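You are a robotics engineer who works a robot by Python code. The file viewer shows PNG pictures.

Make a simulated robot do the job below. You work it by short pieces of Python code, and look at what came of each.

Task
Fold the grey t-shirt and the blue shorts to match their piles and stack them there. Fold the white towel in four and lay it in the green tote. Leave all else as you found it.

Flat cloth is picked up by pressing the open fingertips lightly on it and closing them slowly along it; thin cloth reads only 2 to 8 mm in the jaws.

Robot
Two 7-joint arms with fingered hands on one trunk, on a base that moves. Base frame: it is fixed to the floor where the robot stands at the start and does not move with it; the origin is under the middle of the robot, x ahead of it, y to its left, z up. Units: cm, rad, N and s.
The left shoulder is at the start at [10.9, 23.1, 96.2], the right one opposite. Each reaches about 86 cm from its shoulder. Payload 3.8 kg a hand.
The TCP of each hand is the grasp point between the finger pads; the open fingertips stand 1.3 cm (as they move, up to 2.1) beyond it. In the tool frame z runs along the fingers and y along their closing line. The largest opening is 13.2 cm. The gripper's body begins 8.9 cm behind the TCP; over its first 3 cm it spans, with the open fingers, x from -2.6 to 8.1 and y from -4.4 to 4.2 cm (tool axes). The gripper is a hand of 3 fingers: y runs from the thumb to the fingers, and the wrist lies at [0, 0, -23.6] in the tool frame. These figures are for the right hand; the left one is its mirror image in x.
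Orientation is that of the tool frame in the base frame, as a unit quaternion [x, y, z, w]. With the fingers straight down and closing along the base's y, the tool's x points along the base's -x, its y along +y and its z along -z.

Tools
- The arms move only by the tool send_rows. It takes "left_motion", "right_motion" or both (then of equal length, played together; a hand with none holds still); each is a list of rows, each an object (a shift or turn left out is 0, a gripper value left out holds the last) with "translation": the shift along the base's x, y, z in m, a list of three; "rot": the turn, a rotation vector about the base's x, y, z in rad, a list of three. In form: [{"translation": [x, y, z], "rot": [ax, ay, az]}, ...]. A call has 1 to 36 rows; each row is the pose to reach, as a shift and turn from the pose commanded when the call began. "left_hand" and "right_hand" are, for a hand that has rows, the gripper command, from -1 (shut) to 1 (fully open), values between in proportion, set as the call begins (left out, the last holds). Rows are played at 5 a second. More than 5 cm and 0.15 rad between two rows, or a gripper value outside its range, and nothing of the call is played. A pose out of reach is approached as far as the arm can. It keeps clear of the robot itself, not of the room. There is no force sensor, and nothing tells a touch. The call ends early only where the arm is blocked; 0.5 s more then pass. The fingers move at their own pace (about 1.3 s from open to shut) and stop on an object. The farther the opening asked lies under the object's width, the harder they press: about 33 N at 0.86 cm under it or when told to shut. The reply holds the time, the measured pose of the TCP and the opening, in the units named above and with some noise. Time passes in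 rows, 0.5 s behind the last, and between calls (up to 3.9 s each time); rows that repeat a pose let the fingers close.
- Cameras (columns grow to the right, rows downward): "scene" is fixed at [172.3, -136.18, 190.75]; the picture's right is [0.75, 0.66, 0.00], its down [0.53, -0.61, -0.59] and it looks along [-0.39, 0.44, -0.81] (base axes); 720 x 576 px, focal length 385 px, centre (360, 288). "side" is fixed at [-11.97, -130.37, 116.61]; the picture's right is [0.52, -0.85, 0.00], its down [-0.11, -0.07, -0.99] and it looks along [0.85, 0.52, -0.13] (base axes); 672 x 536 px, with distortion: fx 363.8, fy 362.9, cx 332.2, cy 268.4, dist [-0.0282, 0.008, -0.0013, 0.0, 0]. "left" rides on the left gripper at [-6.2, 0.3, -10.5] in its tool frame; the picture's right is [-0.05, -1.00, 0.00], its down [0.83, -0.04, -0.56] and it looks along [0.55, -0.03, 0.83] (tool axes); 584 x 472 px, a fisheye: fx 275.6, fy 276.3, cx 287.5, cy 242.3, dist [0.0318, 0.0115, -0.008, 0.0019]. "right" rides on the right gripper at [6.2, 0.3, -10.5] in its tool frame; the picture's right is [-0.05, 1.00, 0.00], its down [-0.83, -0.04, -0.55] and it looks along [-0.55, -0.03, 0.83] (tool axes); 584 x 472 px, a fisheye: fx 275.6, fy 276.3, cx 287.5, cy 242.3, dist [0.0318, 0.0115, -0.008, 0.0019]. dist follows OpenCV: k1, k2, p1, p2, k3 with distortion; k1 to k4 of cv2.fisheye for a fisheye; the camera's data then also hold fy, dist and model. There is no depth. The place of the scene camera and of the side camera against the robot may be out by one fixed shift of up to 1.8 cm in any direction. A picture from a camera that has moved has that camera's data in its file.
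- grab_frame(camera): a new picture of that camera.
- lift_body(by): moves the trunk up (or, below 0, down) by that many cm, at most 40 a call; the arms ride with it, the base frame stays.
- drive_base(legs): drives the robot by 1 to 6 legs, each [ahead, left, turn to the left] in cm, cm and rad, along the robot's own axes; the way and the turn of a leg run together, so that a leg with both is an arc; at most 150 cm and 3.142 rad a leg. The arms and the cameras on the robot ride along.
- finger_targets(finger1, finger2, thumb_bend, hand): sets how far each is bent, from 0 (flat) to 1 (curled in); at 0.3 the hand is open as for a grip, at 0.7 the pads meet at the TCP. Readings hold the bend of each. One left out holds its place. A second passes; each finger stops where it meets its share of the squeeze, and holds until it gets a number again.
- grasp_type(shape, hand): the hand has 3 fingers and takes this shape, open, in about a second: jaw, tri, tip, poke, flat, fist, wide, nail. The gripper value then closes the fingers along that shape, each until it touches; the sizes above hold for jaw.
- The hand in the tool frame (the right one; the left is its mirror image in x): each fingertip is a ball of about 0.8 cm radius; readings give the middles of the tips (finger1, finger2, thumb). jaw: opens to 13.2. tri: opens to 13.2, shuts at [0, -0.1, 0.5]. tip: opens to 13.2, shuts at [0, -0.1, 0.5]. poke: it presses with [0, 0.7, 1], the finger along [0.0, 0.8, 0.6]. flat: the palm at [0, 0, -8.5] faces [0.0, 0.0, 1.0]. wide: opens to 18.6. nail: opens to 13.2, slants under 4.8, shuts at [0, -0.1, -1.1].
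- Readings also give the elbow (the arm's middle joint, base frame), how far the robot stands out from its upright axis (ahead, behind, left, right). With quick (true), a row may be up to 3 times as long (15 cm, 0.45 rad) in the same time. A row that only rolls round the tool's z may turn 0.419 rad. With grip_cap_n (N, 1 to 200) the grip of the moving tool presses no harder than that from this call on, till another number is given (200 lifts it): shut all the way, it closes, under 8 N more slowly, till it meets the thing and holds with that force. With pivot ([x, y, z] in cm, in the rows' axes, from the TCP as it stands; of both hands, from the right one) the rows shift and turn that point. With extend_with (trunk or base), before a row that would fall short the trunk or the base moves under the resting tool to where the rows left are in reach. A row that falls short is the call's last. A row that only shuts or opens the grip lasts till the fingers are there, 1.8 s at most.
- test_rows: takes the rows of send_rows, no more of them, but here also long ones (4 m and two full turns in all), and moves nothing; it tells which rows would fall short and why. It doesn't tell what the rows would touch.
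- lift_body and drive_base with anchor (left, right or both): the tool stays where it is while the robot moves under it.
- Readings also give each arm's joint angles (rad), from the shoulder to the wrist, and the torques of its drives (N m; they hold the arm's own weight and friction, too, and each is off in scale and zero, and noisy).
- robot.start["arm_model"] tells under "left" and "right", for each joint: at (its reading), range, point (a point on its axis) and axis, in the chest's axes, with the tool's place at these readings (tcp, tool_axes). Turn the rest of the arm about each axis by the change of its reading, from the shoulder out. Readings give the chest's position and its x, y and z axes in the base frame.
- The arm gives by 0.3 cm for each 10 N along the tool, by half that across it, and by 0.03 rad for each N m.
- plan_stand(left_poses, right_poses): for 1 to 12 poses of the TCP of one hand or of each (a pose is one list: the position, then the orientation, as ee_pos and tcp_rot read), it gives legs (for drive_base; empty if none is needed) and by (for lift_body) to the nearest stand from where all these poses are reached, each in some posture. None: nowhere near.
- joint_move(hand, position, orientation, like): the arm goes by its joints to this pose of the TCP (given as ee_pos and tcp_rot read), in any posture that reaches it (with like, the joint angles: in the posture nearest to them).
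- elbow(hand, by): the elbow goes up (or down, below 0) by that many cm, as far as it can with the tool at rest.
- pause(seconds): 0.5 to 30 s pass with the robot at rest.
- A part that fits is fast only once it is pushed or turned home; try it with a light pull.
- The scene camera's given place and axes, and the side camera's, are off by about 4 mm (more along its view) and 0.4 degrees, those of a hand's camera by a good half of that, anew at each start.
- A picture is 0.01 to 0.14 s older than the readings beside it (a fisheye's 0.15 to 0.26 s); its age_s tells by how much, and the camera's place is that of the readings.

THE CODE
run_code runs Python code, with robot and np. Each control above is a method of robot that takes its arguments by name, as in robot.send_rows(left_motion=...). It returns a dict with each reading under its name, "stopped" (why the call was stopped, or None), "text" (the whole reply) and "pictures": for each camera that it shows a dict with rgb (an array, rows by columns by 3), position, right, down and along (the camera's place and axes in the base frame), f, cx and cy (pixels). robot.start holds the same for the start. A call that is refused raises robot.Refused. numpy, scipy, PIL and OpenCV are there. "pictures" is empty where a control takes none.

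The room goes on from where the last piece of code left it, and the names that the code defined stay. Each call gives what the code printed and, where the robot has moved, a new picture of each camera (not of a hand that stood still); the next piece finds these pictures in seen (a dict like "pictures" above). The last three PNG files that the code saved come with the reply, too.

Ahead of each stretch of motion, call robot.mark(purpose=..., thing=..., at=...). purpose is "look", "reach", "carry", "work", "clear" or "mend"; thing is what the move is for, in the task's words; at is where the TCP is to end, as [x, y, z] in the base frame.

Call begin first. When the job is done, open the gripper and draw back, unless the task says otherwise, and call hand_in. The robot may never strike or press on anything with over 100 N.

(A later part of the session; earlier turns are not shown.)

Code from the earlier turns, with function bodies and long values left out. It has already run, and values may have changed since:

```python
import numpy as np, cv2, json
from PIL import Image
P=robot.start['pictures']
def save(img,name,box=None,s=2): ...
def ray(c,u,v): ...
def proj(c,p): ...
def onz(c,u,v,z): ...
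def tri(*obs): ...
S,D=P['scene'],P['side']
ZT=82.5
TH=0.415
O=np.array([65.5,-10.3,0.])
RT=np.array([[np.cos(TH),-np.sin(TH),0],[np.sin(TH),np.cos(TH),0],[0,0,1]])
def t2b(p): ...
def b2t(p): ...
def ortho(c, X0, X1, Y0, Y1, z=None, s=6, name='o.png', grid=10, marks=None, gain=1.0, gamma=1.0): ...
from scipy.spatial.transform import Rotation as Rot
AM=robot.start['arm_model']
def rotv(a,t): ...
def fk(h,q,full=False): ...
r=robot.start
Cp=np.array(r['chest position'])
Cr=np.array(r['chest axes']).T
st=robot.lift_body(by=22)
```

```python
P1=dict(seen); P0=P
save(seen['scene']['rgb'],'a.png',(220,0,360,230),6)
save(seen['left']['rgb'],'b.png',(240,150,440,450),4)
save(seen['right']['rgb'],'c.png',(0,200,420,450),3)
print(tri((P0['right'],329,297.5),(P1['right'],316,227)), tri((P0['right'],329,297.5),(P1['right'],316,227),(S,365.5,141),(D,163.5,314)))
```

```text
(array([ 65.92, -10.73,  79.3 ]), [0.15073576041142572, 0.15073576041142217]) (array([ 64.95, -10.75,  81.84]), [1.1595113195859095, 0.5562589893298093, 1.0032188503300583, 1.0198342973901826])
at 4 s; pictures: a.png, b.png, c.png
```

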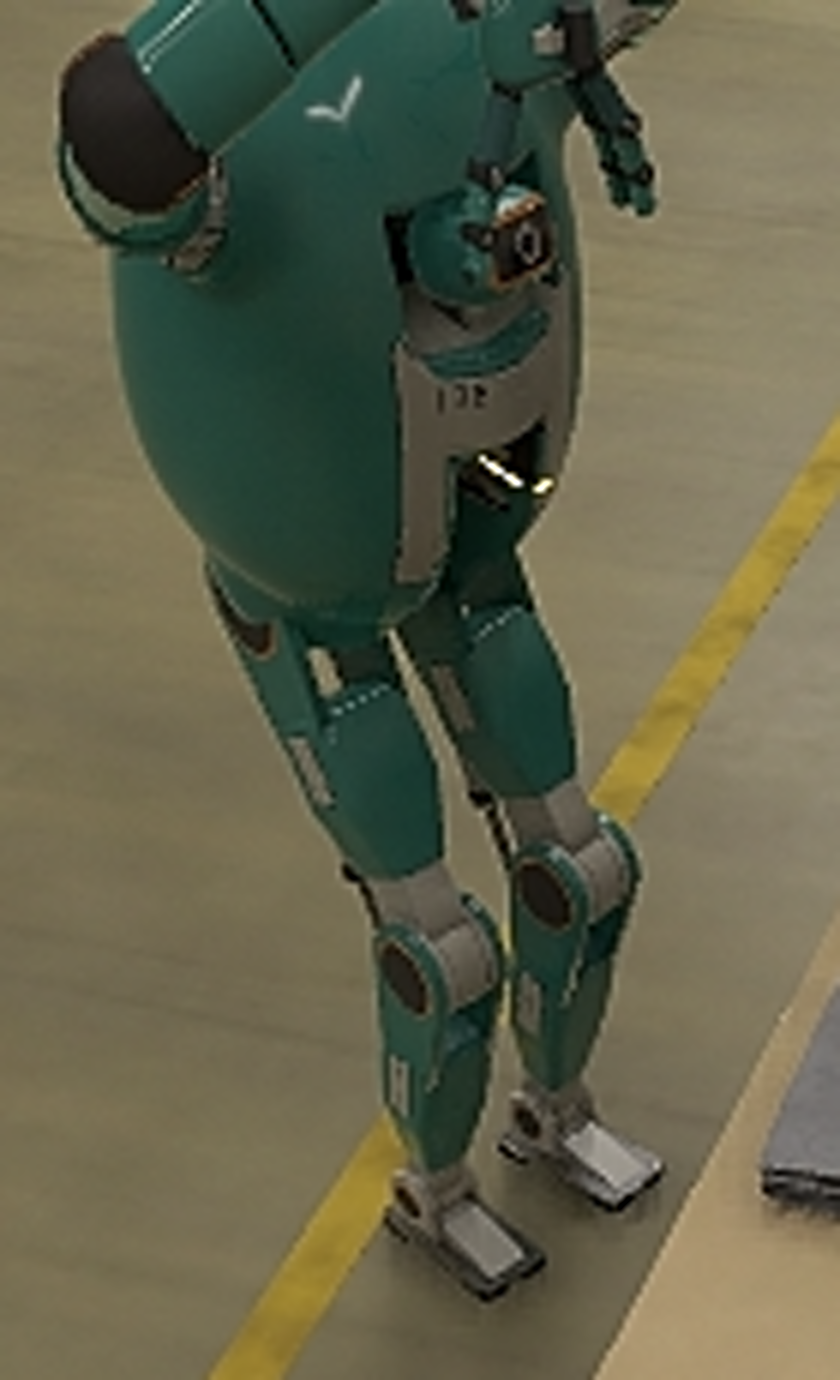

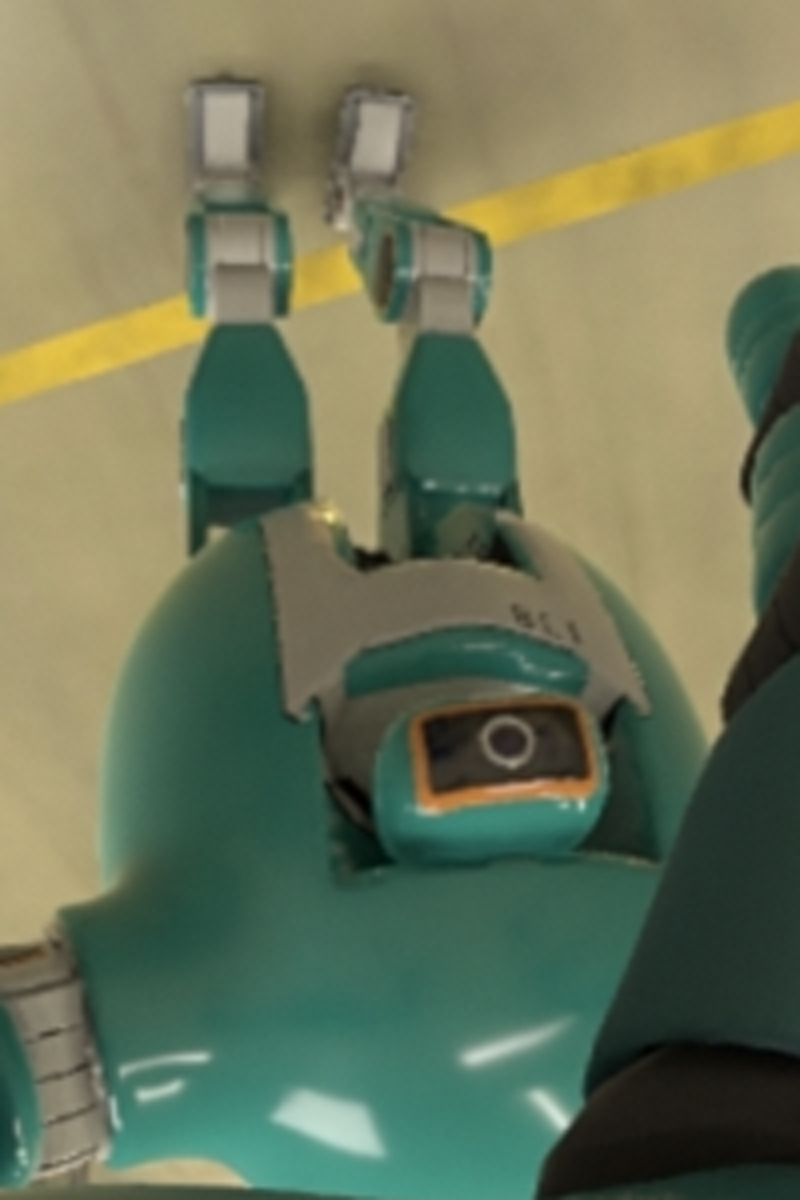

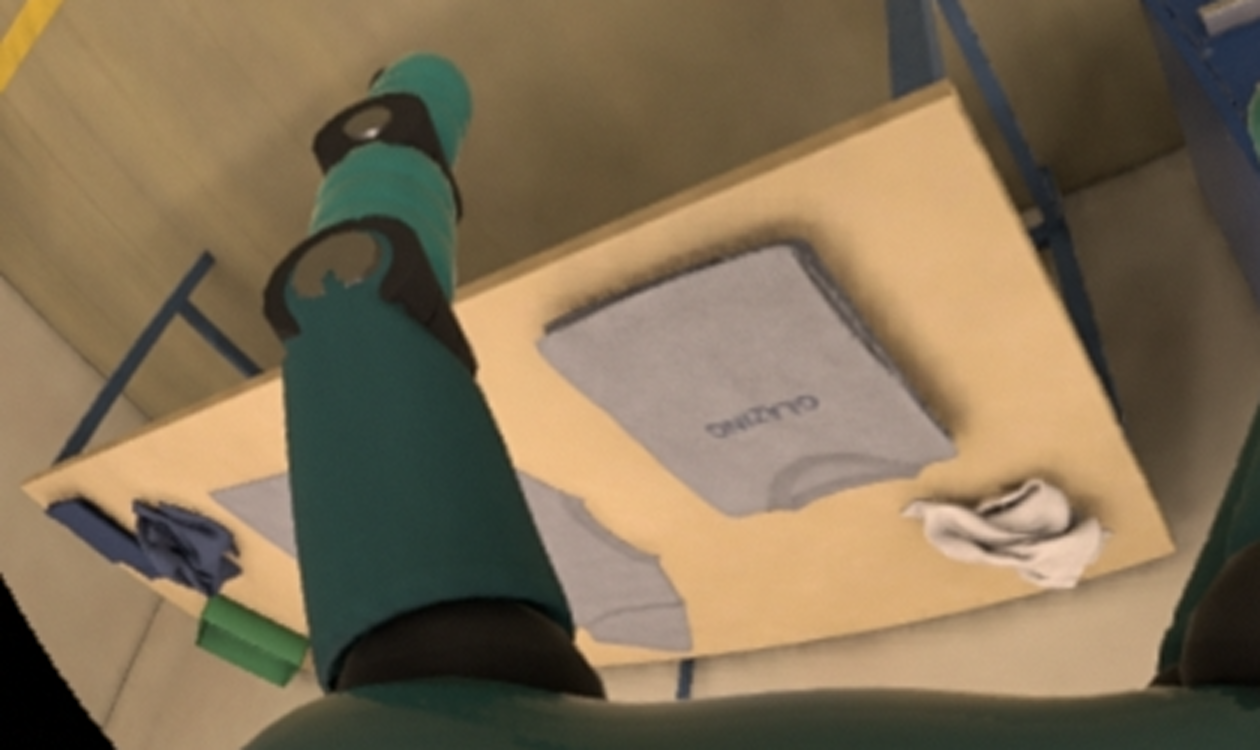

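```python
L=P1['left'];Sc=P1['scene']
def sa(x,y): return (220+(x+.5)/6-.5,(y+.5)/6-.5)
def lb(x,y): return (240+(x+.5)/4-.5,150+(y+.5)/4-.5)
for nm,a,b in [('eye',(529,242),(508,740)),('138',(460,399),(545,625)),('plate R low',(402,580),(497,514)),('plate R top',(398,342),(646,713)),('notch R',(455,460),(541,578)),('notch L',(542,423),(360,573)),('glint',(543,487),(327,514)),('thighR',(360,698),(462,487)),('toeR',(515,1280),(380,92))]:
    print(nm,*tri((Sc,*sa(*a)),(L,*lb(*b))))
for z in (79,80,81,82,83):
    R1=P1['right']
    print(z,[b2t(onz(R1,u/3,200+v/3,z))[:2] for u,v in [(950,90),(1172,548),(22,488),(212,493),(657,556),(584,500),(690,650)]])
```

```text
eye [ 19.14   1.08 110.67] [0.3111400030091233, 0.3111400030091236]
138 [14.89 -4.54 99.52] [0.20756635254657188, 0.20756635254656228]
plate R low [ 7.58 -7.38 82.5 ] [0.6942209665586472, 0.694220966558645]
plate R top [ 13.77  -9.27 105.08] [0.2755479091788925, 0.27554790917886884]
notch R [14.28 -5.57 94.94] [0.014703970226670735, 0.014703970226662942]
notch L [13.81  5.05 94.17] [0.019632267643796577, 0.01963226764382379]
glint [12.22  6.05 87.64] [0.2363817260956769, 0.23638172609568692]
thighR [-0.17 -8.9  69.4 ] [0.23368037440168282, 0.23368037440167344]
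toeR [ 11.08 -10.17   2.71] [0.04979790334665518, 0.04979790334664298]
79 [array([ 1.12, -0.93]), array([84.95, -1.33]), array([   2.78, -228.24]), array([  17.61, -138.84]), array([ 51.7 , -65.54]), array([ 35.8 , -65.29]), array([ 84.04, -83.33])]
80 [array([ 0.53, -0.77]), array([82.76, -1.16]), array([   2.15, -223.78]), array([  16.7 , -136.06]), array([ 50.14, -64.16]), array([ 34.55, -63.91]), array([ 81.87, -81.61])]
81 [array([-0.07, -0.61]), array([80.58, -0.99]), array([   1.53, -219.31]), array([  15.79, -133.29]), array([ 48.59, -62.77]), array([ 33.3 , -62.53]), array([ 79.71, -79.89])]
82 [array([-0.66, -0.45]), array([78.4 , -0.82]), array([   0.9 , -214.84]), array([  14.88, -130.52]), array([ 47.04, -61.39]), array([ 32.04, -61.15]), array([ 77.54, -78.17])]
83 [array([-1.26, -0.29]), array([76.21, -0.66]), array([   0.27, -210.37]), array([  13.97, -127.74]), array([ 45.48, -60.  ]), array([ 30.79, -59.77]), array([ 75.37, -76.45])]
at 4 s; pictures: none, as the robot has not moved
```

```python
from scipy.spatial.transform import Slerp
R0=np.diag([-1.,1,-1])
def Rx(a): return rotv([1,0,0],a)
def Ry(a): return rotv([0,1,0],a)
def Rz(a): return rotv([0,0,1],a)
def ori(yaw=0,tilt=0,roll=0,az=None):
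    # table frame. yaw: closing line; tilt: fingers lean towards azimuth az (default = yaw)
    if az is None: az=yaw
    return Rz(az)@Ry(-tilt)@Rz(-az)@Rz(yaw)@Rx(roll)@R0
HS=('left','right')
cmd={}
def meas(h,s=None):
    s=s or st
    return b2t(s[h+'_ee_pos']), RT.T@Rot.from_quat(s[h+'_tcp_rot']).as_matrix()
def sync(hs=HS):
    for h in hs: cmd[h]=meas(h)
def base_t(s=None):
    s=s or st; b=s['robot x, y, heading']; p=b2t([b[0],b[1],0]); return np.array([p[0],p[1],b[2]-TH])
def rows_for(h,poses,ref=None):
    p0,Q0=ref or cmd[h]; out=[]
    for p,Q in poses:
        out.append({'translation':[float(x) for x in RT@(np.asarray(p)-p0)/100],'rot':[float(x) for x in RT@Rot.from_matrix(Q@Q0.T).as_rotvec()]})
    return out
def tips(h,s=None):
    s=s or st; p,Q=meas(h,s); return p+np.array(s[h+'_fingertips'])@Q.T
def show(s=None):
    s=s or st
    print('t',s['clock'],'stopped',s['stopped'],'base',base_t(s),'chest z',s['chest position'][2])
    for h in HS:
        p,Q=meas(h,s)
        print(' ',h,'p',p,'err',p-cmd[h][0],'rerr %.3f'%Rot.from_matrix(Q@cmd[h][1].T).magnitude(),'w',s[h+'_width'],'tipz',tips(h,s)[:,2],'\n     q',np.array(s[h+'_joint angles']),'tau',np.array(s[h+'_joint torques']),'elb',b2t(s[h+'_elbow']))
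def leg_to(X,Y,hd=0.):
    b=base_t(); d=Rz(-b[2])[:2,:2]@np.array([X-b[0],Y-b[1]]); th=hd-b[2]
    if abs(th)<1e-4: return [float(d[0]),float(d[1]),0.]
    M=np.array([[np.sin(th),-(1-np.cos(th))],[1-np.cos(th),np.sin(th)]])/th
    v=np.linalg.solve(M,d); return [float(v[0]),float(v[1]),float(th)]
def vtest(stand,L=None,R=None):
    # test poses (table frame) as if the robot stood at stand=(X,Y,heading)
    b=base_t(); M=Rz(b[2]-stand[2]); kw={}
    for h,ps in (('left',L),('right',R)):
        if ps is None: continue
        q=[(M@(np.array(p,float)-[stand[0],stand[1],0])+[b[0],b[1],0],M@Q) for p,Q in ps]
        kw[h+'_motion']=rows_for(h,q)
    r=robot.test_rows(**kw); return r['text']
sync()
ZT=81.3
for bx in (-42,-38):
  print(vtest((bx,-104,0),L=[([4,-80,90],ori(.55)),([4,-80,82.6],ori(.55)),([-17,-80,86],ori(.55)),([3,-80,103],ori(0)),([25,-80,84],ori(-.55,.3,az=0))],
     R=[([15.5,-127,90],ori()),([15.5,-127,82.6],ori()),([-6,-127,86],ori()),([3,-127,92],ori()),([13,-127,84],ori())]))
print(leg_to(-40,-104))
```

```text
left hand would fall short: row 3 (row 3: joint 4 at its end (1 is at the shoulder); short by 2.8 cm and 0.0 rad; another posture of the arm reaches the last pose; with extend_with the robot looks for a place from which the rows are in reach)
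left fingertips at the last pose, as now bent (base frame): [[71.8, 29.7, 85.1], [69.8, 30.9, 84.5], [63.4, 17.6, 82.6]]
right fingertips at the last pose, as now bent (base frame): [[53.7, -15.5, 83.6], [56.1, -15.5, 83.6], [54.9, -30.4, 83.7]]
left hand would fall short: row 3, 4 (row 3: joint 3, 4 at its end (1 is at the shoulder); short by 6.0 cm and 0.017 rad; another posture of the arm reaches the last pose; with extend_with the robot looks for a place from which the rows are in reach)
left fingertips at the last pose, as now bent (base frame): [[67.8, 29.7, 85.1], [65.8, 30.9, 84.5], [59.4, 17.6, 82.6]]
right fingertips at the last pose, as now bent (base frame): [[49.7, -15.5, 83.6], [52.1, -15.5, 83.6], [50.9, -30.4, 83.7]]
[44.561192038946835, -134.6150711860529, 0.415]
at 4 s; pictures: scene, side
```

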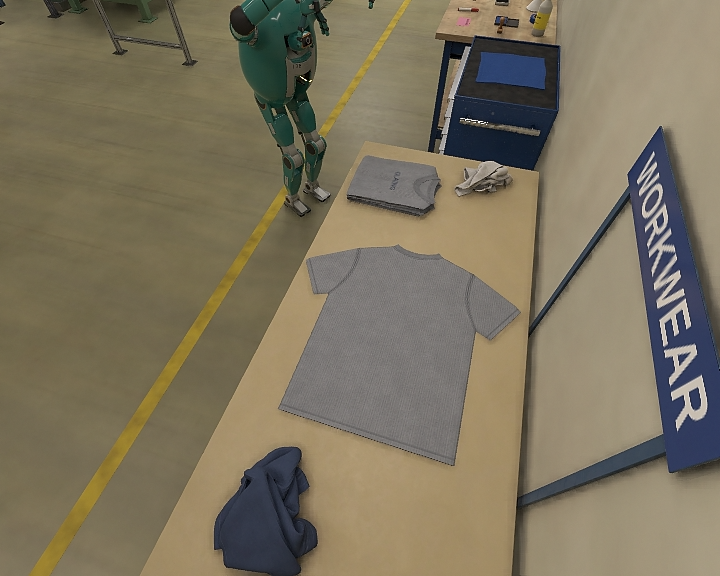

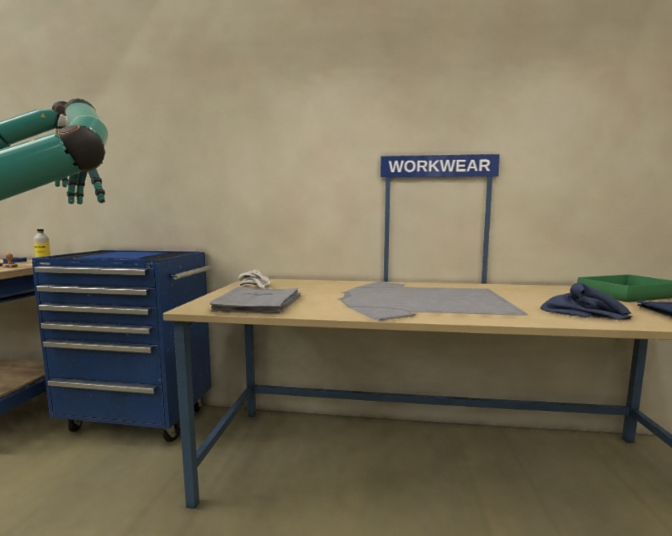

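```python
import re
def vt(stand,L=None,R=None):
    t=vtest(stand,L,R); return '\n'.join(l for l in t.split('\n') if 'fingertips' not in l) or 'ok'
H=np.pi/2
for bx,by in ((-45,-105),(-44,-107),(-46,-105)):
  print(bx,by,vt((bx,by,0),L=[([5.3,-80.5,92],ori(-1.02)),([5.3,-80.5,82.6],ori(-1.02)),([-18.2,-80.5,86],ori(-1.02,-.1,az=0)),([1.6,-80.5,102],ori(-H)),([21.4,-80.5,84],ori(-2.12,.3,az=0))],
     R=[([16,-128.5,92],ori(-H,.1,az=0)),([16,-128.5,82.6],ori(-H)),([-7.5,-128.5,86],ori(-H)),([1.6,-128.5,92],ori(-H)),([10.7,-128.5,84],ori(-H))]))
for bx in (-15,-14,-13):
  print(bx,vt((bx,-104,0),L=[([45,-80.5,92],ori(-2.12)),([49.4,-80.5,82.6],ori(-2.12,.05,az=0)),([29.6,-80.5,102],ori(-H)),([10,-80.5,84],ori(-1.02,-.2,az=0))],
     R=[([38.5,-128.5,92],ori(-H)),([38.5,-128.5,82.6],ori(-H)),([29.6,-128.5,92],ori(-H)),([20.5,-128.5,84],ori(-H))]))
```

```text
-45 -105 left hand would fall short: row 5 (row 5: joint 7 at its end (1 is at the shoulder); short by 0.4 cm and 0.017 rad; another posture of the arm reaches the last pose; with extend_with the robot looks for a place from which the rows are in reach)
-44 -107 left hand would fall short: row 5 (row 5: joint 7 at its end (1 is at the shoulder); short by 0.4 cm and 0.017 rad; another posture of the arm reaches the last pose; with extend_with the robot looks for a place from which the rows are in reach)
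-46 -105 left hand would fall short: row 5 (row 5: joint 7 at its end (1 is at the shoulder); short by 1.4 cm and 0.035 rad; another posture of the arm reaches the last pose; with extend_with the robot looks for a place from which the rows are in reach)
-15 left hand would fall short: row 1, 2 (row 1: joint 7 at its end (1 is at the shoulder); short by 1.3 cm and 0.07 rad; another posture of the arm reaches the last pose; with extend_with the robot looks for a place from which the rows are in reach)
-14 left hand would fall short: row 1, 2 (row 1: joint 7 at its end (1 is at the shoulder); short by 0.8 cm and 0.035 rad; another posture of the arm reaches the last pose; with extend_with the robot looks for a place from which the rows are in reach)
-13 left hand would fall short: row 1, 2 (row 1: joint 7 at its end (1 is at the shoulder); short by 0.3 cm and 0.017 rad; another posture of the arm reaches the last pose; with extend_with the robot looks for a place from which the rows are in reach)
at 4 s; pictures: scene, side
```

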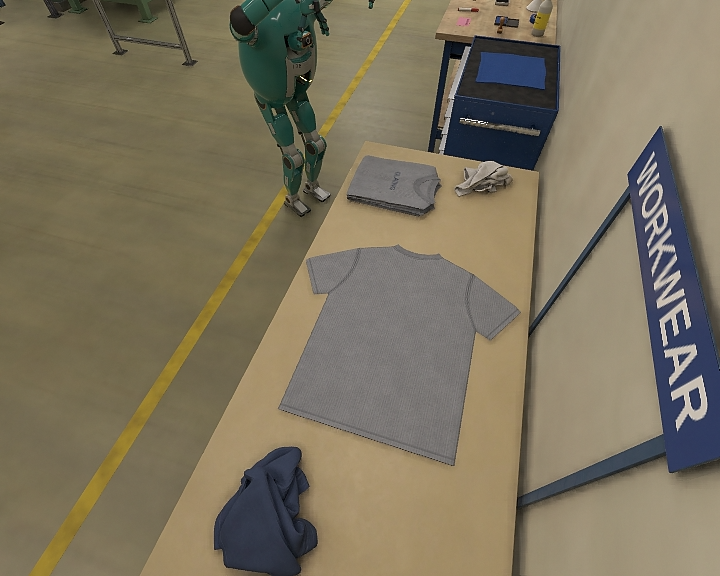

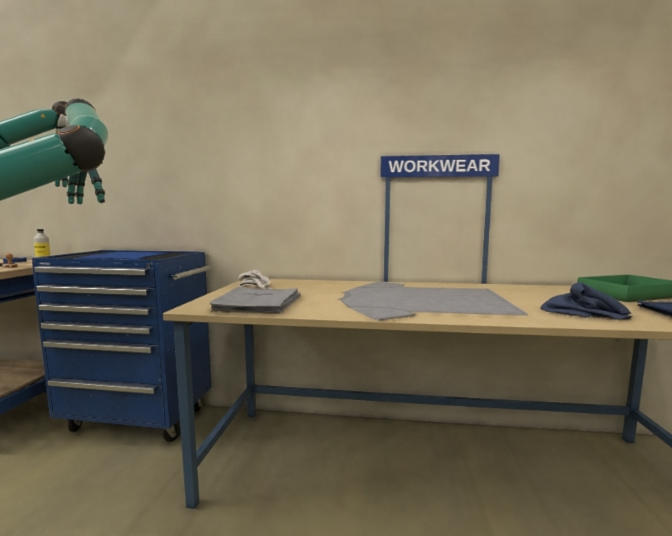

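```python
print(vt((-45,-105,0),L=[([5.3,-80.5,92],ori(2.12)),([5.3,-80.5,82.6],ori(2.12)),([-18.2,-80.5,86],ori(2.12,-.1,az=0)),([1.6,-80.5,102],ori(H)),([21.4,-80.5,84],ori(1.02,.3,az=0))],
     R=[([16,-128.5,92],ori(H,.1,az=0)),([16,-128.5,82.6],ori(H)),([-7.5,-128.5,86],ori(H)),([1.6,-128.5,92],ori(H)),([10.7,-128.5,84],ori(H))]))
def mark(purpose,thing,at): robot.mark(purpose=purpose,thing=thing,at=[float(x) for x in t2b(at)])
def drive(X,Y,hd=0.,**kw):
    global st
    st=robot.drive_base(legs=[leg_to(X,Y,hd)],**kw); sync(); show()
mark('reach','grey t-shirt',[5.3,-80.5,83])
drive(-44.5,-105)
```

```text
every row is in reach
t 16.1 stopped None base [ -44.32 -105.89    0.01] chest z 116.45
  left p [  6.58 -88.7  128.78] err [0. 0. 0.] rerr 0.000 w 13.18 tipz [128.26 128.22 128.4 ] 
     q [ 2.39  0.87 -1.5   0.96 -1.07  2.01 -0.89] tau [14.97  2.81  4.22 -2.32 -0.05  0.   -0.12] elb [-15.81 -74.53 138.41]
  right p [  -3.02 -121.35  121.57] err [0. 0. 0.] rerr 0.000 w 13.19 tipz [121.08 121.05 121.2 ] 
     q [ 2.04  1.08 -0.99  1.68  2.04 -2.01 -0.35] tau [11.58  2.92  6.7  -0.42 -0.1   0.06 -0.05] elb [ -14.23 -145.38  131.29]
at 16 s; pictures: scene, right, left, side
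```

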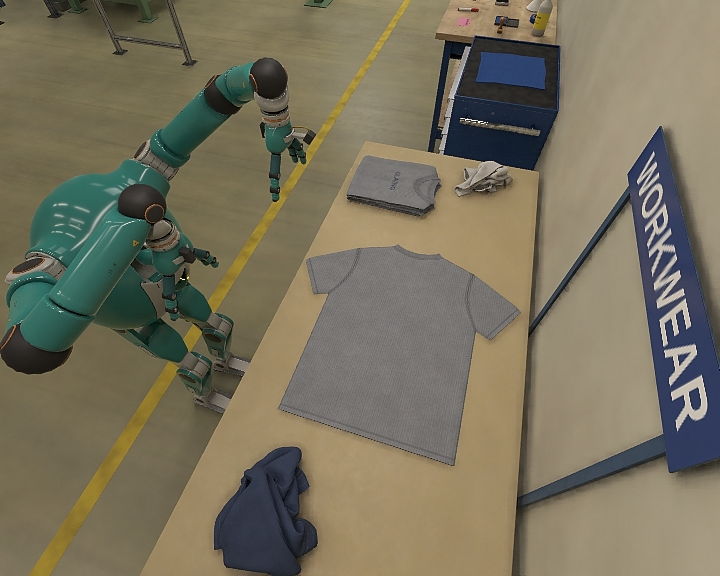

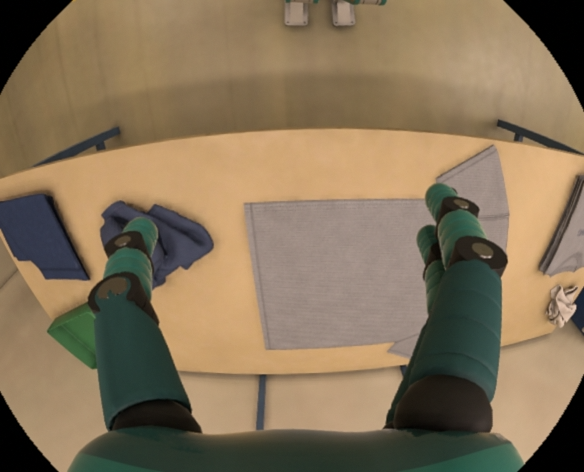

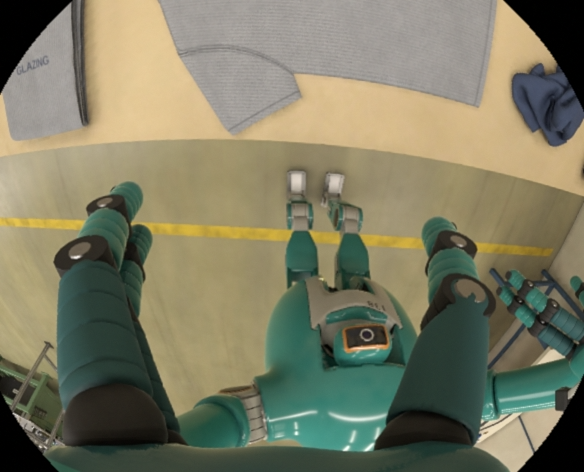

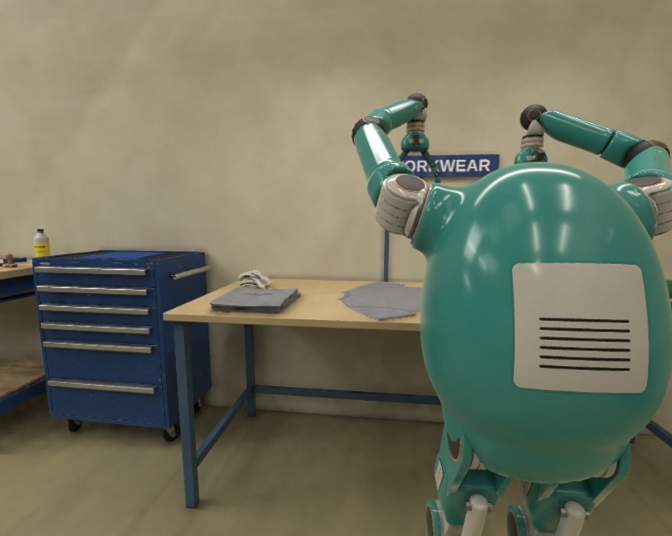

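```python
P2=dict(seen)
L,Rr,Sc=P2['left'],P2['right'],P2['scene']
def refine(c,u,v,w=3):
    g=cv2.cvtColor(c['rgb'],cv2.COLOR_RGB2LAB)[...,2].astype(np.float32)
    p=cv2.cornerSubPix(g,np.array([[[u,v]]],np.float32),(w,w),(-1,-1),(3,40,.001)); return p[0,0]
for nm,l,r_,s_ in [('hemN',(479,106.5),(244.5,203),(278.5,408.7)),('slNt',(233,134),(495,145),(306.3,259.5)),('slNb',(301.5,96),(437,179),(314,293.5))]:
    l2,r2,s2=refine(L,*l),refine(Rr,*r_),refine(Sc,*s_)
    p,e=tri((L,*l2),(Rr,*r2)); print(nm,l2,r2,s2,b2t(p),e,'scene',b2t(onz(Sc,*s2,p[2])))
ortho(Rr,-5,85,-230,-120,z=83,name='a.png',s=10,gamma=.7)
ortho(Rr,-5,85,-170,0,z=81.5,name='b.png',s=7)
ortho(L,-5,45,-170,0,z=81.5,name='c.png',s=7)
```

```text
hemN [478.57 106.8 ] [243.31 203.08] [277.48 408.34] [  13.96 -130.55   82.95] [0.13240391463303455, 0.13240391463306475] scene [  13.99 -130.73   82.95]
slNt [232.06 134.88] [493.58 144.36] [305.59 259.34] [  0.79 -77.61  82.47] [0.20762150742296312, 0.20762150742295815] scene [  0.63 -77.13  82.47]
slNb [301.46  96.93] [435.4  177.58] [313.07 293.69] [  9.13 -91.17  82.54] [0.037015496792930584, 0.03701549679291894] scene [  8.92 -90.7   82.54]
at 16 s; pictures: a.png, b.png, c.png
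```

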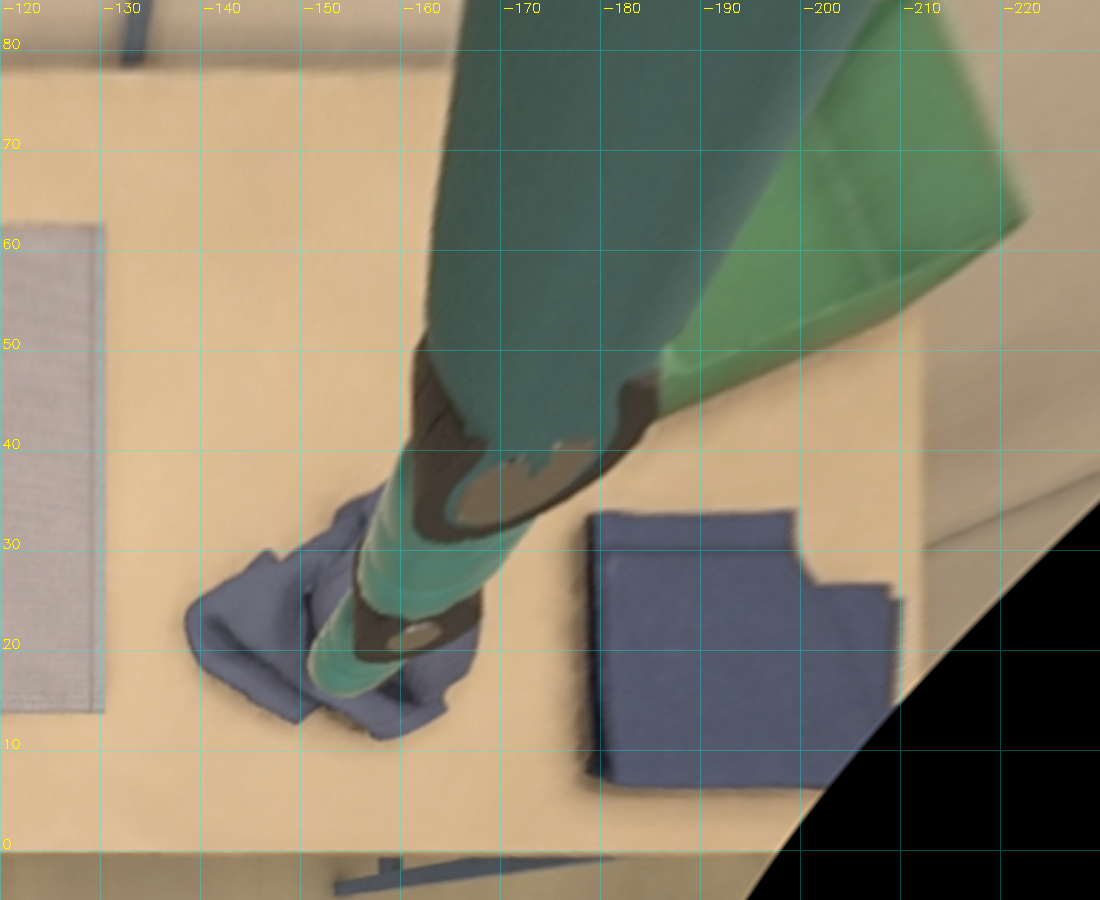

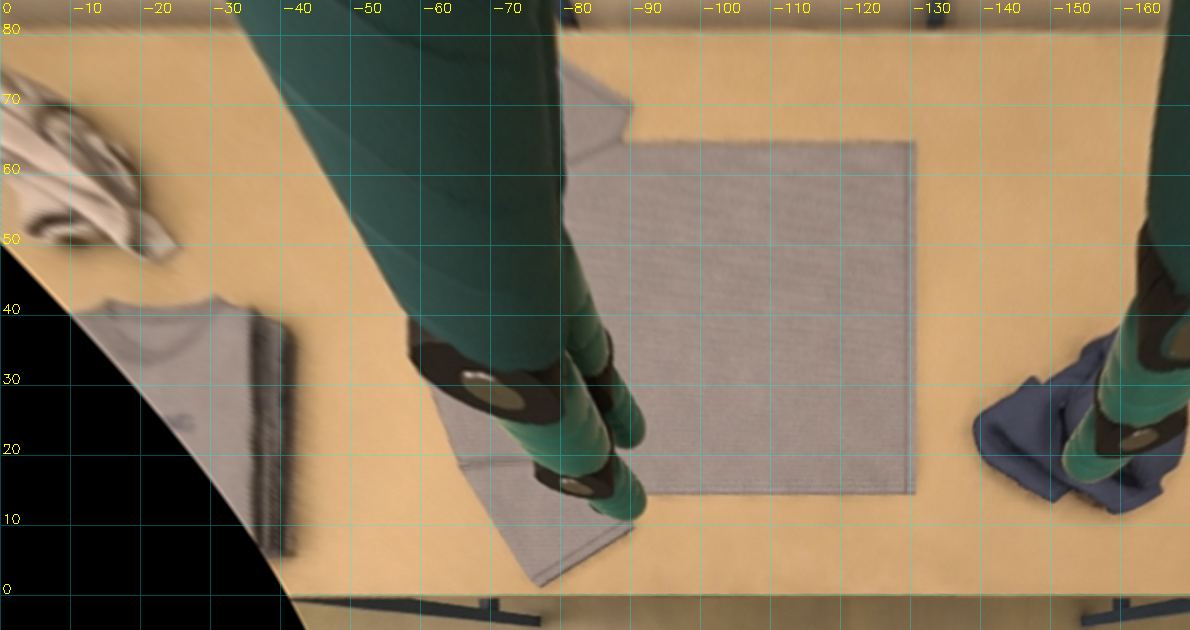

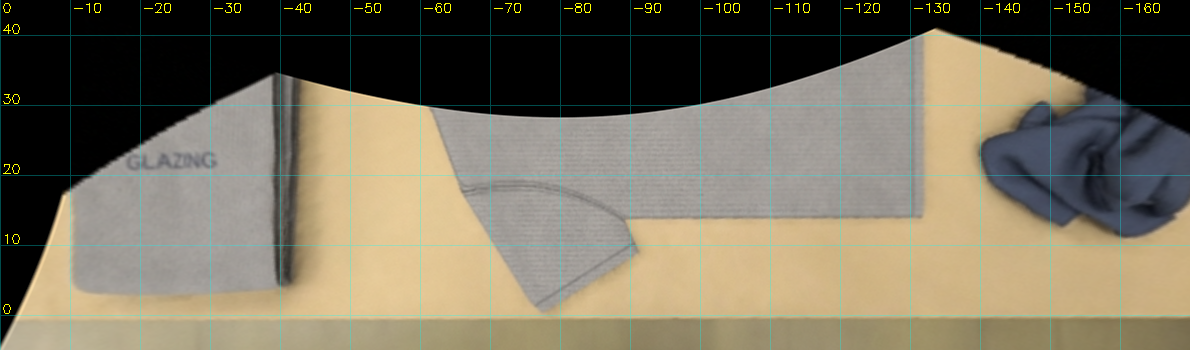

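```python
from scipy.interpolate import CubicSpline, PchipInterpolator
from scipy.spatial.transform import RotationSpline
ZT=82.3
def gv(w): return float(np.clip(w/6.6-1,-1,1))
def ease(t,a=0.25):
    # trapezoid speed profile
    t=np.asarray(t,float); v=1/(1-a)
    return np.where(t<a,v*t*t/(2*a),np.where(t>1-a,1-v*(1-t)**2/(2*a),v*(t-a/2)))
def plan(L=None,R=None,v=3.5,w=0.13,a=0.22,n=None,start=None,knots=None):
    W={h:[(start or cmd)[h]]+[(np.array(p,float),Q) for p,Q in ps] for h,ps in (('left',L),('right',R)) if ps is not None}
    m=len(next(iter(W.values()))); assert all(len(x)==m for x in W.values())
    seg=[max(max(np.linalg.norm(x[i+1][0]-x[i][0])/v,Rot.from_matrix(x[i+1][1]@x[i][1].T).magnitude()/w) for x in W.values()) for i in range(m-1)]
    seg=np.maximum(seg,1e-3) if knots is None else np.array(knots,float); T=np.r_[0,np.cumsum(seg)]
    N=n or max(1,int(np.ceil(T[-1]/(1-a))))
    while True:
        s=ease(np.arange(1,N+1)/N,a)*T[-1]; s=np.clip(s,0,T[-1]); out={}; ok=True
        for h,x in W.items():
            ps=PchipInterpolator(T,np.array([q[0] for q in x]))(s)
            Qs=Slerp(T,Rot.from_matrix([q[1] for q in x]))(s).as_matrix()
            out[h]=list(zip(ps,Qs)); prev=x[0]
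            for q in out[h]:
                if np.linalg.norm(q[0]-prev[0])>4.9 or Rot.from_matrix(q[1]@prev[1].T).magnitude()>0.147: ok=False
                prev=q
        if ok: return out
        N+=1
LOG=[]
def play(tr,lw=None,rw=None,test=True,quiet=False,**kw):
    global st
    N=len(next(iter(tr.values()))); k=int(np.ceil(N/36)); cuts=np.linspace(0,N,k+1).round().astype(int)
    if test:
        idx=np.unique(np.linspace(0,N-1,min(N,36)).round().astype(int))
        t=robot.test_rows(**{h+'_motion':rows_for(h,[x[i] for i in idx]) for h,x in tr.items()})['text']
        if 'fall short' in t and 'would fall short' in t:
            print('NOT PLAYED:',t); raise RuntimeError('out of reach')
    for i in range(k):
        a={h+'_motion':rows_for(h,x[cuts[i]:cuts[i+1]]) for h,x in tr.items()}
        if i==0:
            if lw is not None: a['left_hand']=gv(lw)
            if rw is not None: a['right_hand']=gv(rw)
        st=robot.send_rows(**a,**kw); LOG.append({k_:v_ for k_,v_ in st.items() if k_!='pictures'})
        if st['stopped']:
            print('STOPPED',st['stopped']); print(st['text']); show(); sync(list(tr)); raise RuntimeError('stopped')
        for h,x in tr.items(): cmd[h]=x[cuts[i+1]-1]
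    if not quiet: show()
def move(L=None,R=None,lw=None,rw=None,v=3.5,w=0.13,a=0.22,n=None,knots=None,**kw):
    play(plan(L,R,v,w,a,n,knots=knots),lw,rw,**kw)
nL=np.array([.854,.521,0]); gL=np.array([3.2,-81.3,0])+nL*3.4; yL=np.arctan2(nL[1],nL[0])+H
gR=np.array([14.0+3.4,-130.6+2.2,0])
Z=np.array([0,0,1.])
mark('reach','grey t-shirt',gL+Z*84.5)
move(L=[(gL+Z*92,ori(yL)),(gL+Z*87,ori(yL))],R=[(gR+Z*92,ori(H)),(gR+Z*87,ori(H))],lw=4,rw=4)
print(st['left_fingertips'],st['right_fingertips'],st['left_bend'])
```

```text
t 21.1 stopped None base [ -44.32 -105.89    0.01] chest z 116.39
  left p [  6.09 -79.43  87.02] err [-0.01  0.1   0.02] rerr 0.007 w 3.93 tipz [86.54 86.57 86.59] 
     q [ 1.91  1.1  -2.    1.64 -1.28  1.02  1.31] tau [14.97  4.3   5.49 -1.6  -0.06 -0.04 -0.09] elb [-14.24 -63.53 125.34]
  right p [  17.38 -128.31   86.7 ] err [-0.02  0.09 -0.3 ] rerr 0.005 w 3.89 tipz [86.27 86.15 86.26] 
     q [ 1.59  0.8  -1.4   1.01  1.63 -1.4  -2.59] tau [16.41  6.66  7.13  1.37 -0.19  0.07 -0.01] elb [  -9.17 -141.22  115.78]
[[-1.13, 2.81, 0.49], [1.15, 2.76, 0.44], [0.05, -2.93, 0.43]] [[1.2, 2.79, 0.44], [-1.22, 2.89, 0.55], [0.0, -2.89, 0.43]] [0.58, 0.58, 0.58]
at 21 s; pictures: scene, right, left, side
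```

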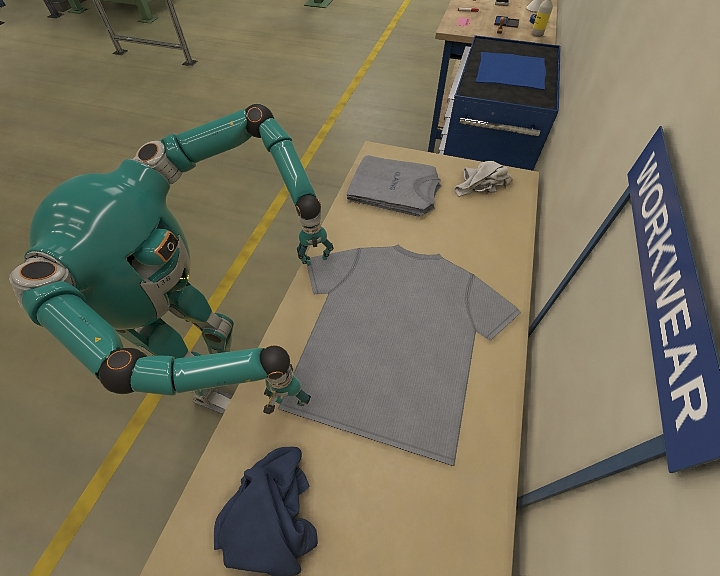

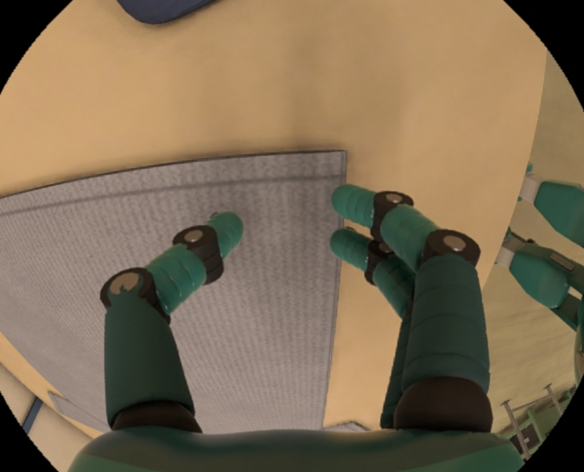

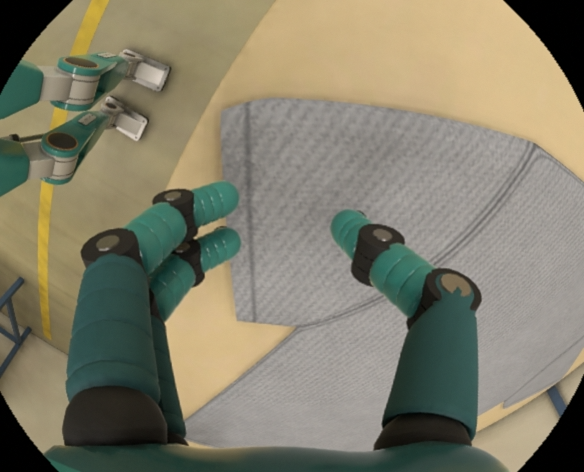

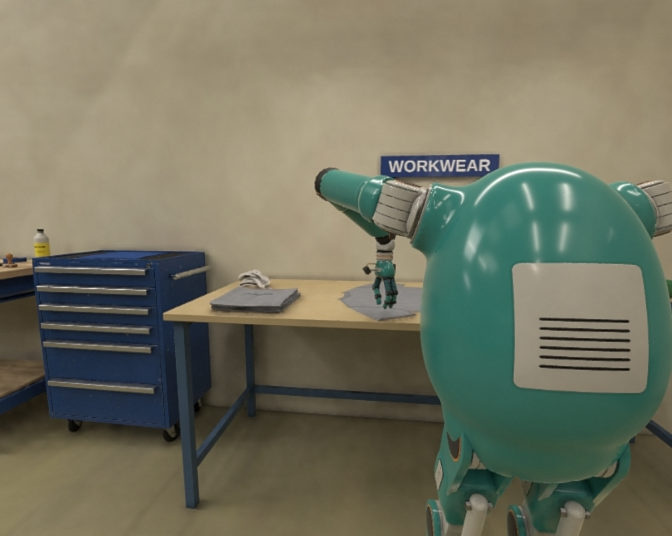

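```python
P3=dict(seen)
L3,R3=P3['left'],P3['right']
c=refine(R3,346.5,150); print(c); p,e=tri((R3,*c),(P2['right'],243.3,203.1),(P2['left'],478.6,106.8)); print(b2t(p),e)
a=refine(L3,222,108);b=refine(L3,237,320); print(a,b)
p,e=tri((L3,*a),(P2['left'],232.06,134.9),(P2['right'],493.6,144.4));print(b2t(p),e)
p,e=tri((L3,*b),(P2['left'],301.5,96.9),(P2['right'],435.4,177.6));print(b2t(p),e)
for z in (82,82.5,83):
    A_=b2t(onz(L3,*a,z));B_=b2t(onz(L3,*b,z)); print(z,A_,B_,np.linalg.norm(A_-B_), b2t(onz(R3,*c,z)))
print(tips('left'),tips('right'))
save(R3['rgb'],'a.png',(150,120,420,300),4)
```

```text
[346.49 150.12]
[  14.05 -130.63   82.77] [0.08106865756751014, 0.16406582225057645, 0.14055292174987571]
[220.69 110.47] [236.68 320.41]
[  0.67 -77.56  82.43] [0.24401789209200653, 0.09737791655806131, 0.3327265716186322]
[  9.09 -91.17  82.49] [0.10971436065079794, 0.022293724362799236, 0.09318229178978427]
82 [  0.38 -77.6   82.  ] [  9.18 -91.7   82.  ] 16.628418942340698 [  13.97 -130.44   82.  ]
82.5 [  0.45 -77.49  82.5 ] [  8.96 -91.14  82.5 ] 16.087833150977215 [  14.07 -130.57   82.5 ]
83 [  0.51 -77.38  83.  ] [  8.75 -90.57  83.  ] 15.54724735961374 [  14.18 -130.7    83.  ]
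[[  3.1  -79.93  86.54]
 [  4.34 -81.85  86.57]
 [  8.61 -77.94  86.59]] [[  14.59 -129.51   86.27]
 [  14.49 -127.09   86.15]
 [  20.27 -128.31   86.26]]
at 21 s; pictures: a.png
```

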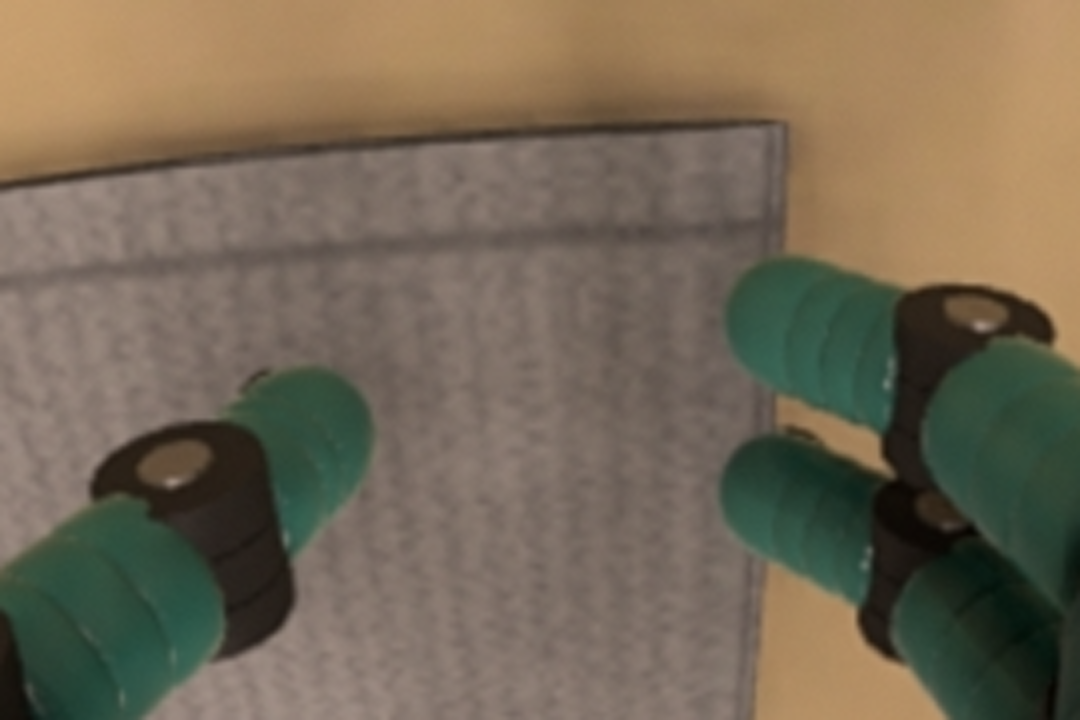

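```python
move(L=[(gL+Z*83.75,ori(yL))],R=[(gR+Z*84.0,ori(H))],v=1.2)
print(st['left_fingertips'],st['right_fingertips'])
move(L=[(gL+Z*83.4,ori(yL))],R=[(gR+Z*83.65,ori(H))],n=1)
print(st['left_fingertips'],st['right_fingertips'])
```

```text
t 22.4 stopped None base [ -44.32 -105.89    0.01] chest z 116.39
  left p [  6.1  -79.42  83.76] err [-0.01  0.11  0.01] rerr 0.007 w 3.93 tipz [83.28 83.31 83.33] 
     q [ 1.85  1.07 -2.    1.61 -1.32  0.97  1.32] tau [15.02  4.22  5.37 -1.72 -0.07 -0.05 -0.13] elb [-13.62 -64.1  123.66]
  right p [  17.45 -128.4    83.85] err [ 0.05 -0.   -0.15] rerr 0.003 w 3.89 tipz [83.41 83.3  83.42] 
     q [ 1.55  0.76 -1.4   0.97  1.61 -1.35 -2.61] tau [16.31  6.8   6.33  1.16 -0.19  0.05 -0.03] elb [  -8.91 -140.45  113.9 ]
[[-1.13, 2.81, 0.49], [1.15, 2.76, 0.44], [0.05, -2.93, 0.43]] [[1.2, 2.79, 0.44], [-1.22, 2.89, 0.55], [0.0, -2.89, 0.43]]
t 22.9 stopped None base [ -44.32 -105.89    0.01] chest z 116.4
  left p [  6.03 -79.35  83.44] err [-0.07  0.18  0.04] rerr 0.005 w 3.96 tipz [82.95 82.99 83.01] 
     q [ 1.85  1.06 -2.    1.61 -1.32  0.96  1.32] tau [13.54  3.48  4.56 -1.8   0.   -0.03 -0.13] elb [-13.58 -64.01 123.64]
  right p [  17.52 -128.28   83.55] err [ 0.12  0.12 -0.1 ] rerr 0.003 w 3.89 tipz [83.05 83.06 83.12] 
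     q [ 1.54  0.76 -1.4   0.96  1.61 -1.35 -2.61] tau [15.8   5.65  6.19  0.6  -0.14 -0.15 -0.11] elb [  -9.18 -140.35  113.75]
[[-1.13, 2.81, 0.49], [1.15, 2.76, 0.44], [0.05, -2.93, 0.43]] [[1.19, 2.74, 0.5], [-1.16, 2.76, 0.49], [0.0, -2.89, 0.43]]
at 23 s; pictures: scene, right, left, side
```

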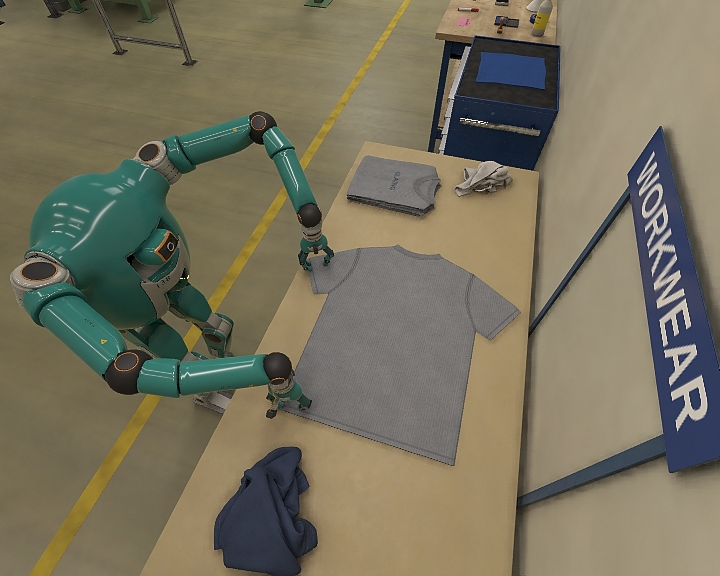

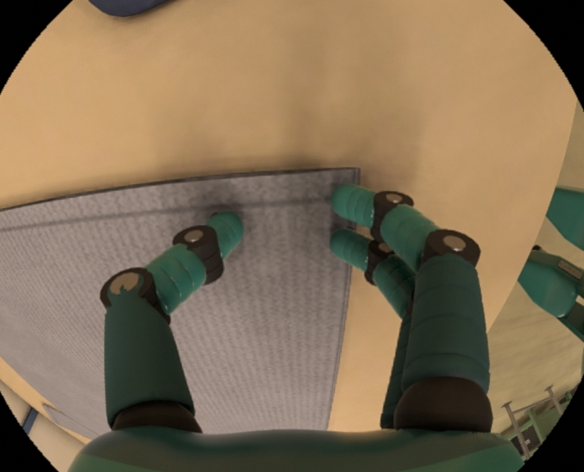

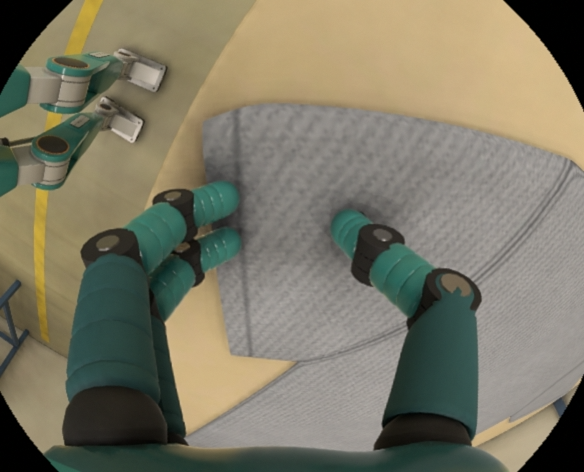

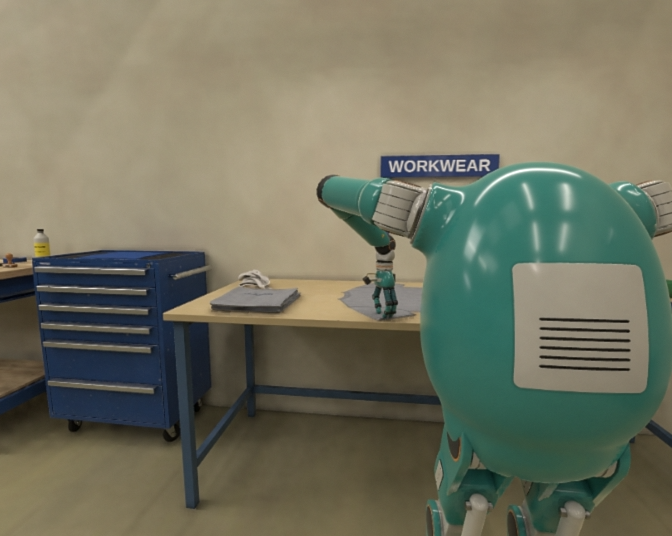

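```python
move(L=[(gL+Z*83.2,ori(yL))],R=[(gR+Z*83.4,ori(H))],n=1)
print(st['left_fingertips'],st['right_fingertips'])
```

```text
t 23.6 stopped None base [ -44.32 -105.89    0.01] chest z 116.4
  left p [  6.01 -79.36  83.39] err [-0.09  0.17  0.19] rerr 0.005 w 4.07 tipz [82.9  82.94 82.96] 
     q [ 1.84  1.06 -2.    1.6  -1.32  0.96  1.32] tau [12.34  2.88  4.06 -1.56 -0.04 -0.13 -0.14] elb [-13.68 -64.02 123.51]
  right p [  17.46 -128.38   83.53] err [0.06 0.02 0.13] rerr 0.005 w 3.98 tipz [83.04 83.04 83.09] 
     q [ 1.54  0.76 -1.4   0.96  1.61 -1.35 -2.61] tau [14.35  5.2   5.02  0.93 -0.04 -0.13 -0.06] elb [  -8.96 -140.43  113.35]
[[-1.13, 2.81, 0.49], [1.15, 2.76, 0.44], [0.05, -2.93, 0.43]] [[1.19, 2.74, 0.5], [-1.16, 2.76, 0.49], [0.0, -2.89, 0.43]]
at 24 s; pictures: scene, side
```

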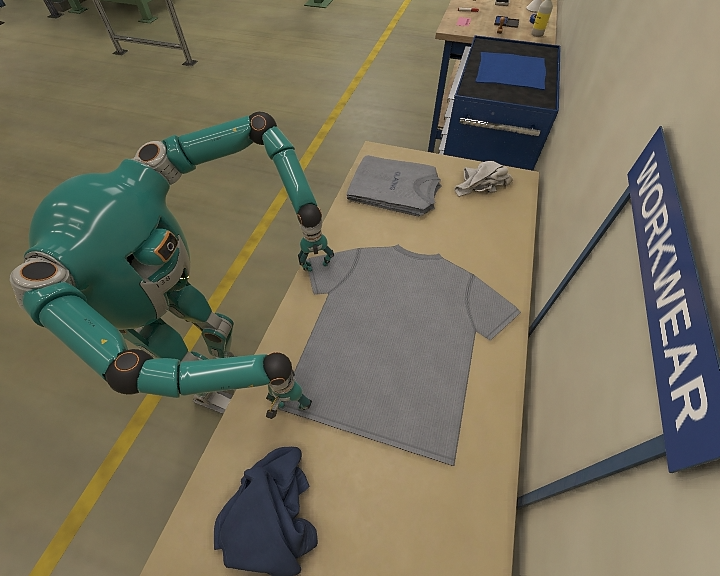

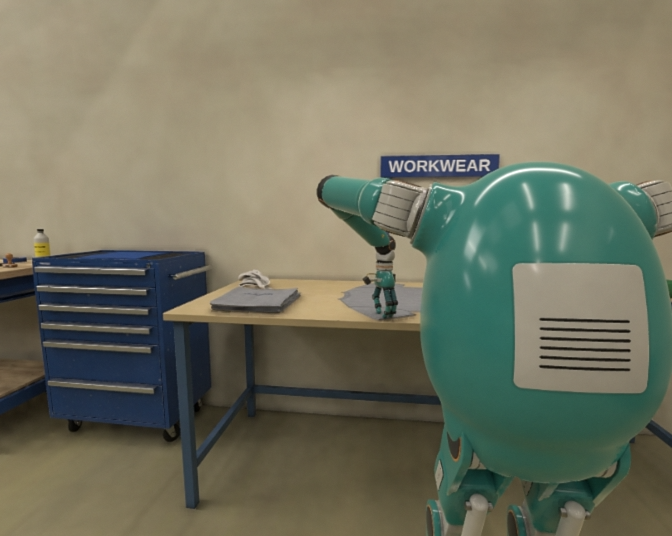

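```python
def hold(hs,n=1,**kw):
    play({h:[cmd[h]]*n for h in hs},test=False,**kw)
mark('work','grey t-shirt',gL+Z*83.3)
hold(HS,4,lw=0,rw=0,grip_cap_n=7)
print(st['left_fingertips'],st['right_fingertips'],st['left_bend'])
```

```text
t 25.0 stopped None base [ -44.32 -105.89    0.01] chest z 116.39
  left p [  6.12 -79.56  83.61] err [ 0.02 -0.03  0.41] rerr 0.004 w 1.49 tipz [83.13 83.1  83.31] 
     q [ 1.84  1.06 -2.    1.61 -1.32  0.96  1.33] tau [12.87  3.78  3.47 -0.94 -0.03  0.02 -0.08] elb [-13.68 -64.02 123.51]
  right p [  17.45 -128.35   83.55] err [0.05 0.05 0.15] rerr 0.005 w 1.08 tipz [83.01 83.06 83.07] 
     q [ 1.54  0.76 -1.39  0.96  1.61 -1.35 -2.61] tau [13.97  6.41  5.32  1.46 -0.28  0.1  -0.03] elb [  -8.96 -140.43  113.35]
[[-1.14, 1.37, 0.48], [1.19, 1.55, 0.5], [0.0, -1.66, 0.3]] [[1.12, 1.46, 0.55], [-1.13, 1.52, 0.49], [0.03, -1.42, 0.48]] [0.66, 0.66, 0.65]
at 25 s; pictures: scene, right, left, side
```

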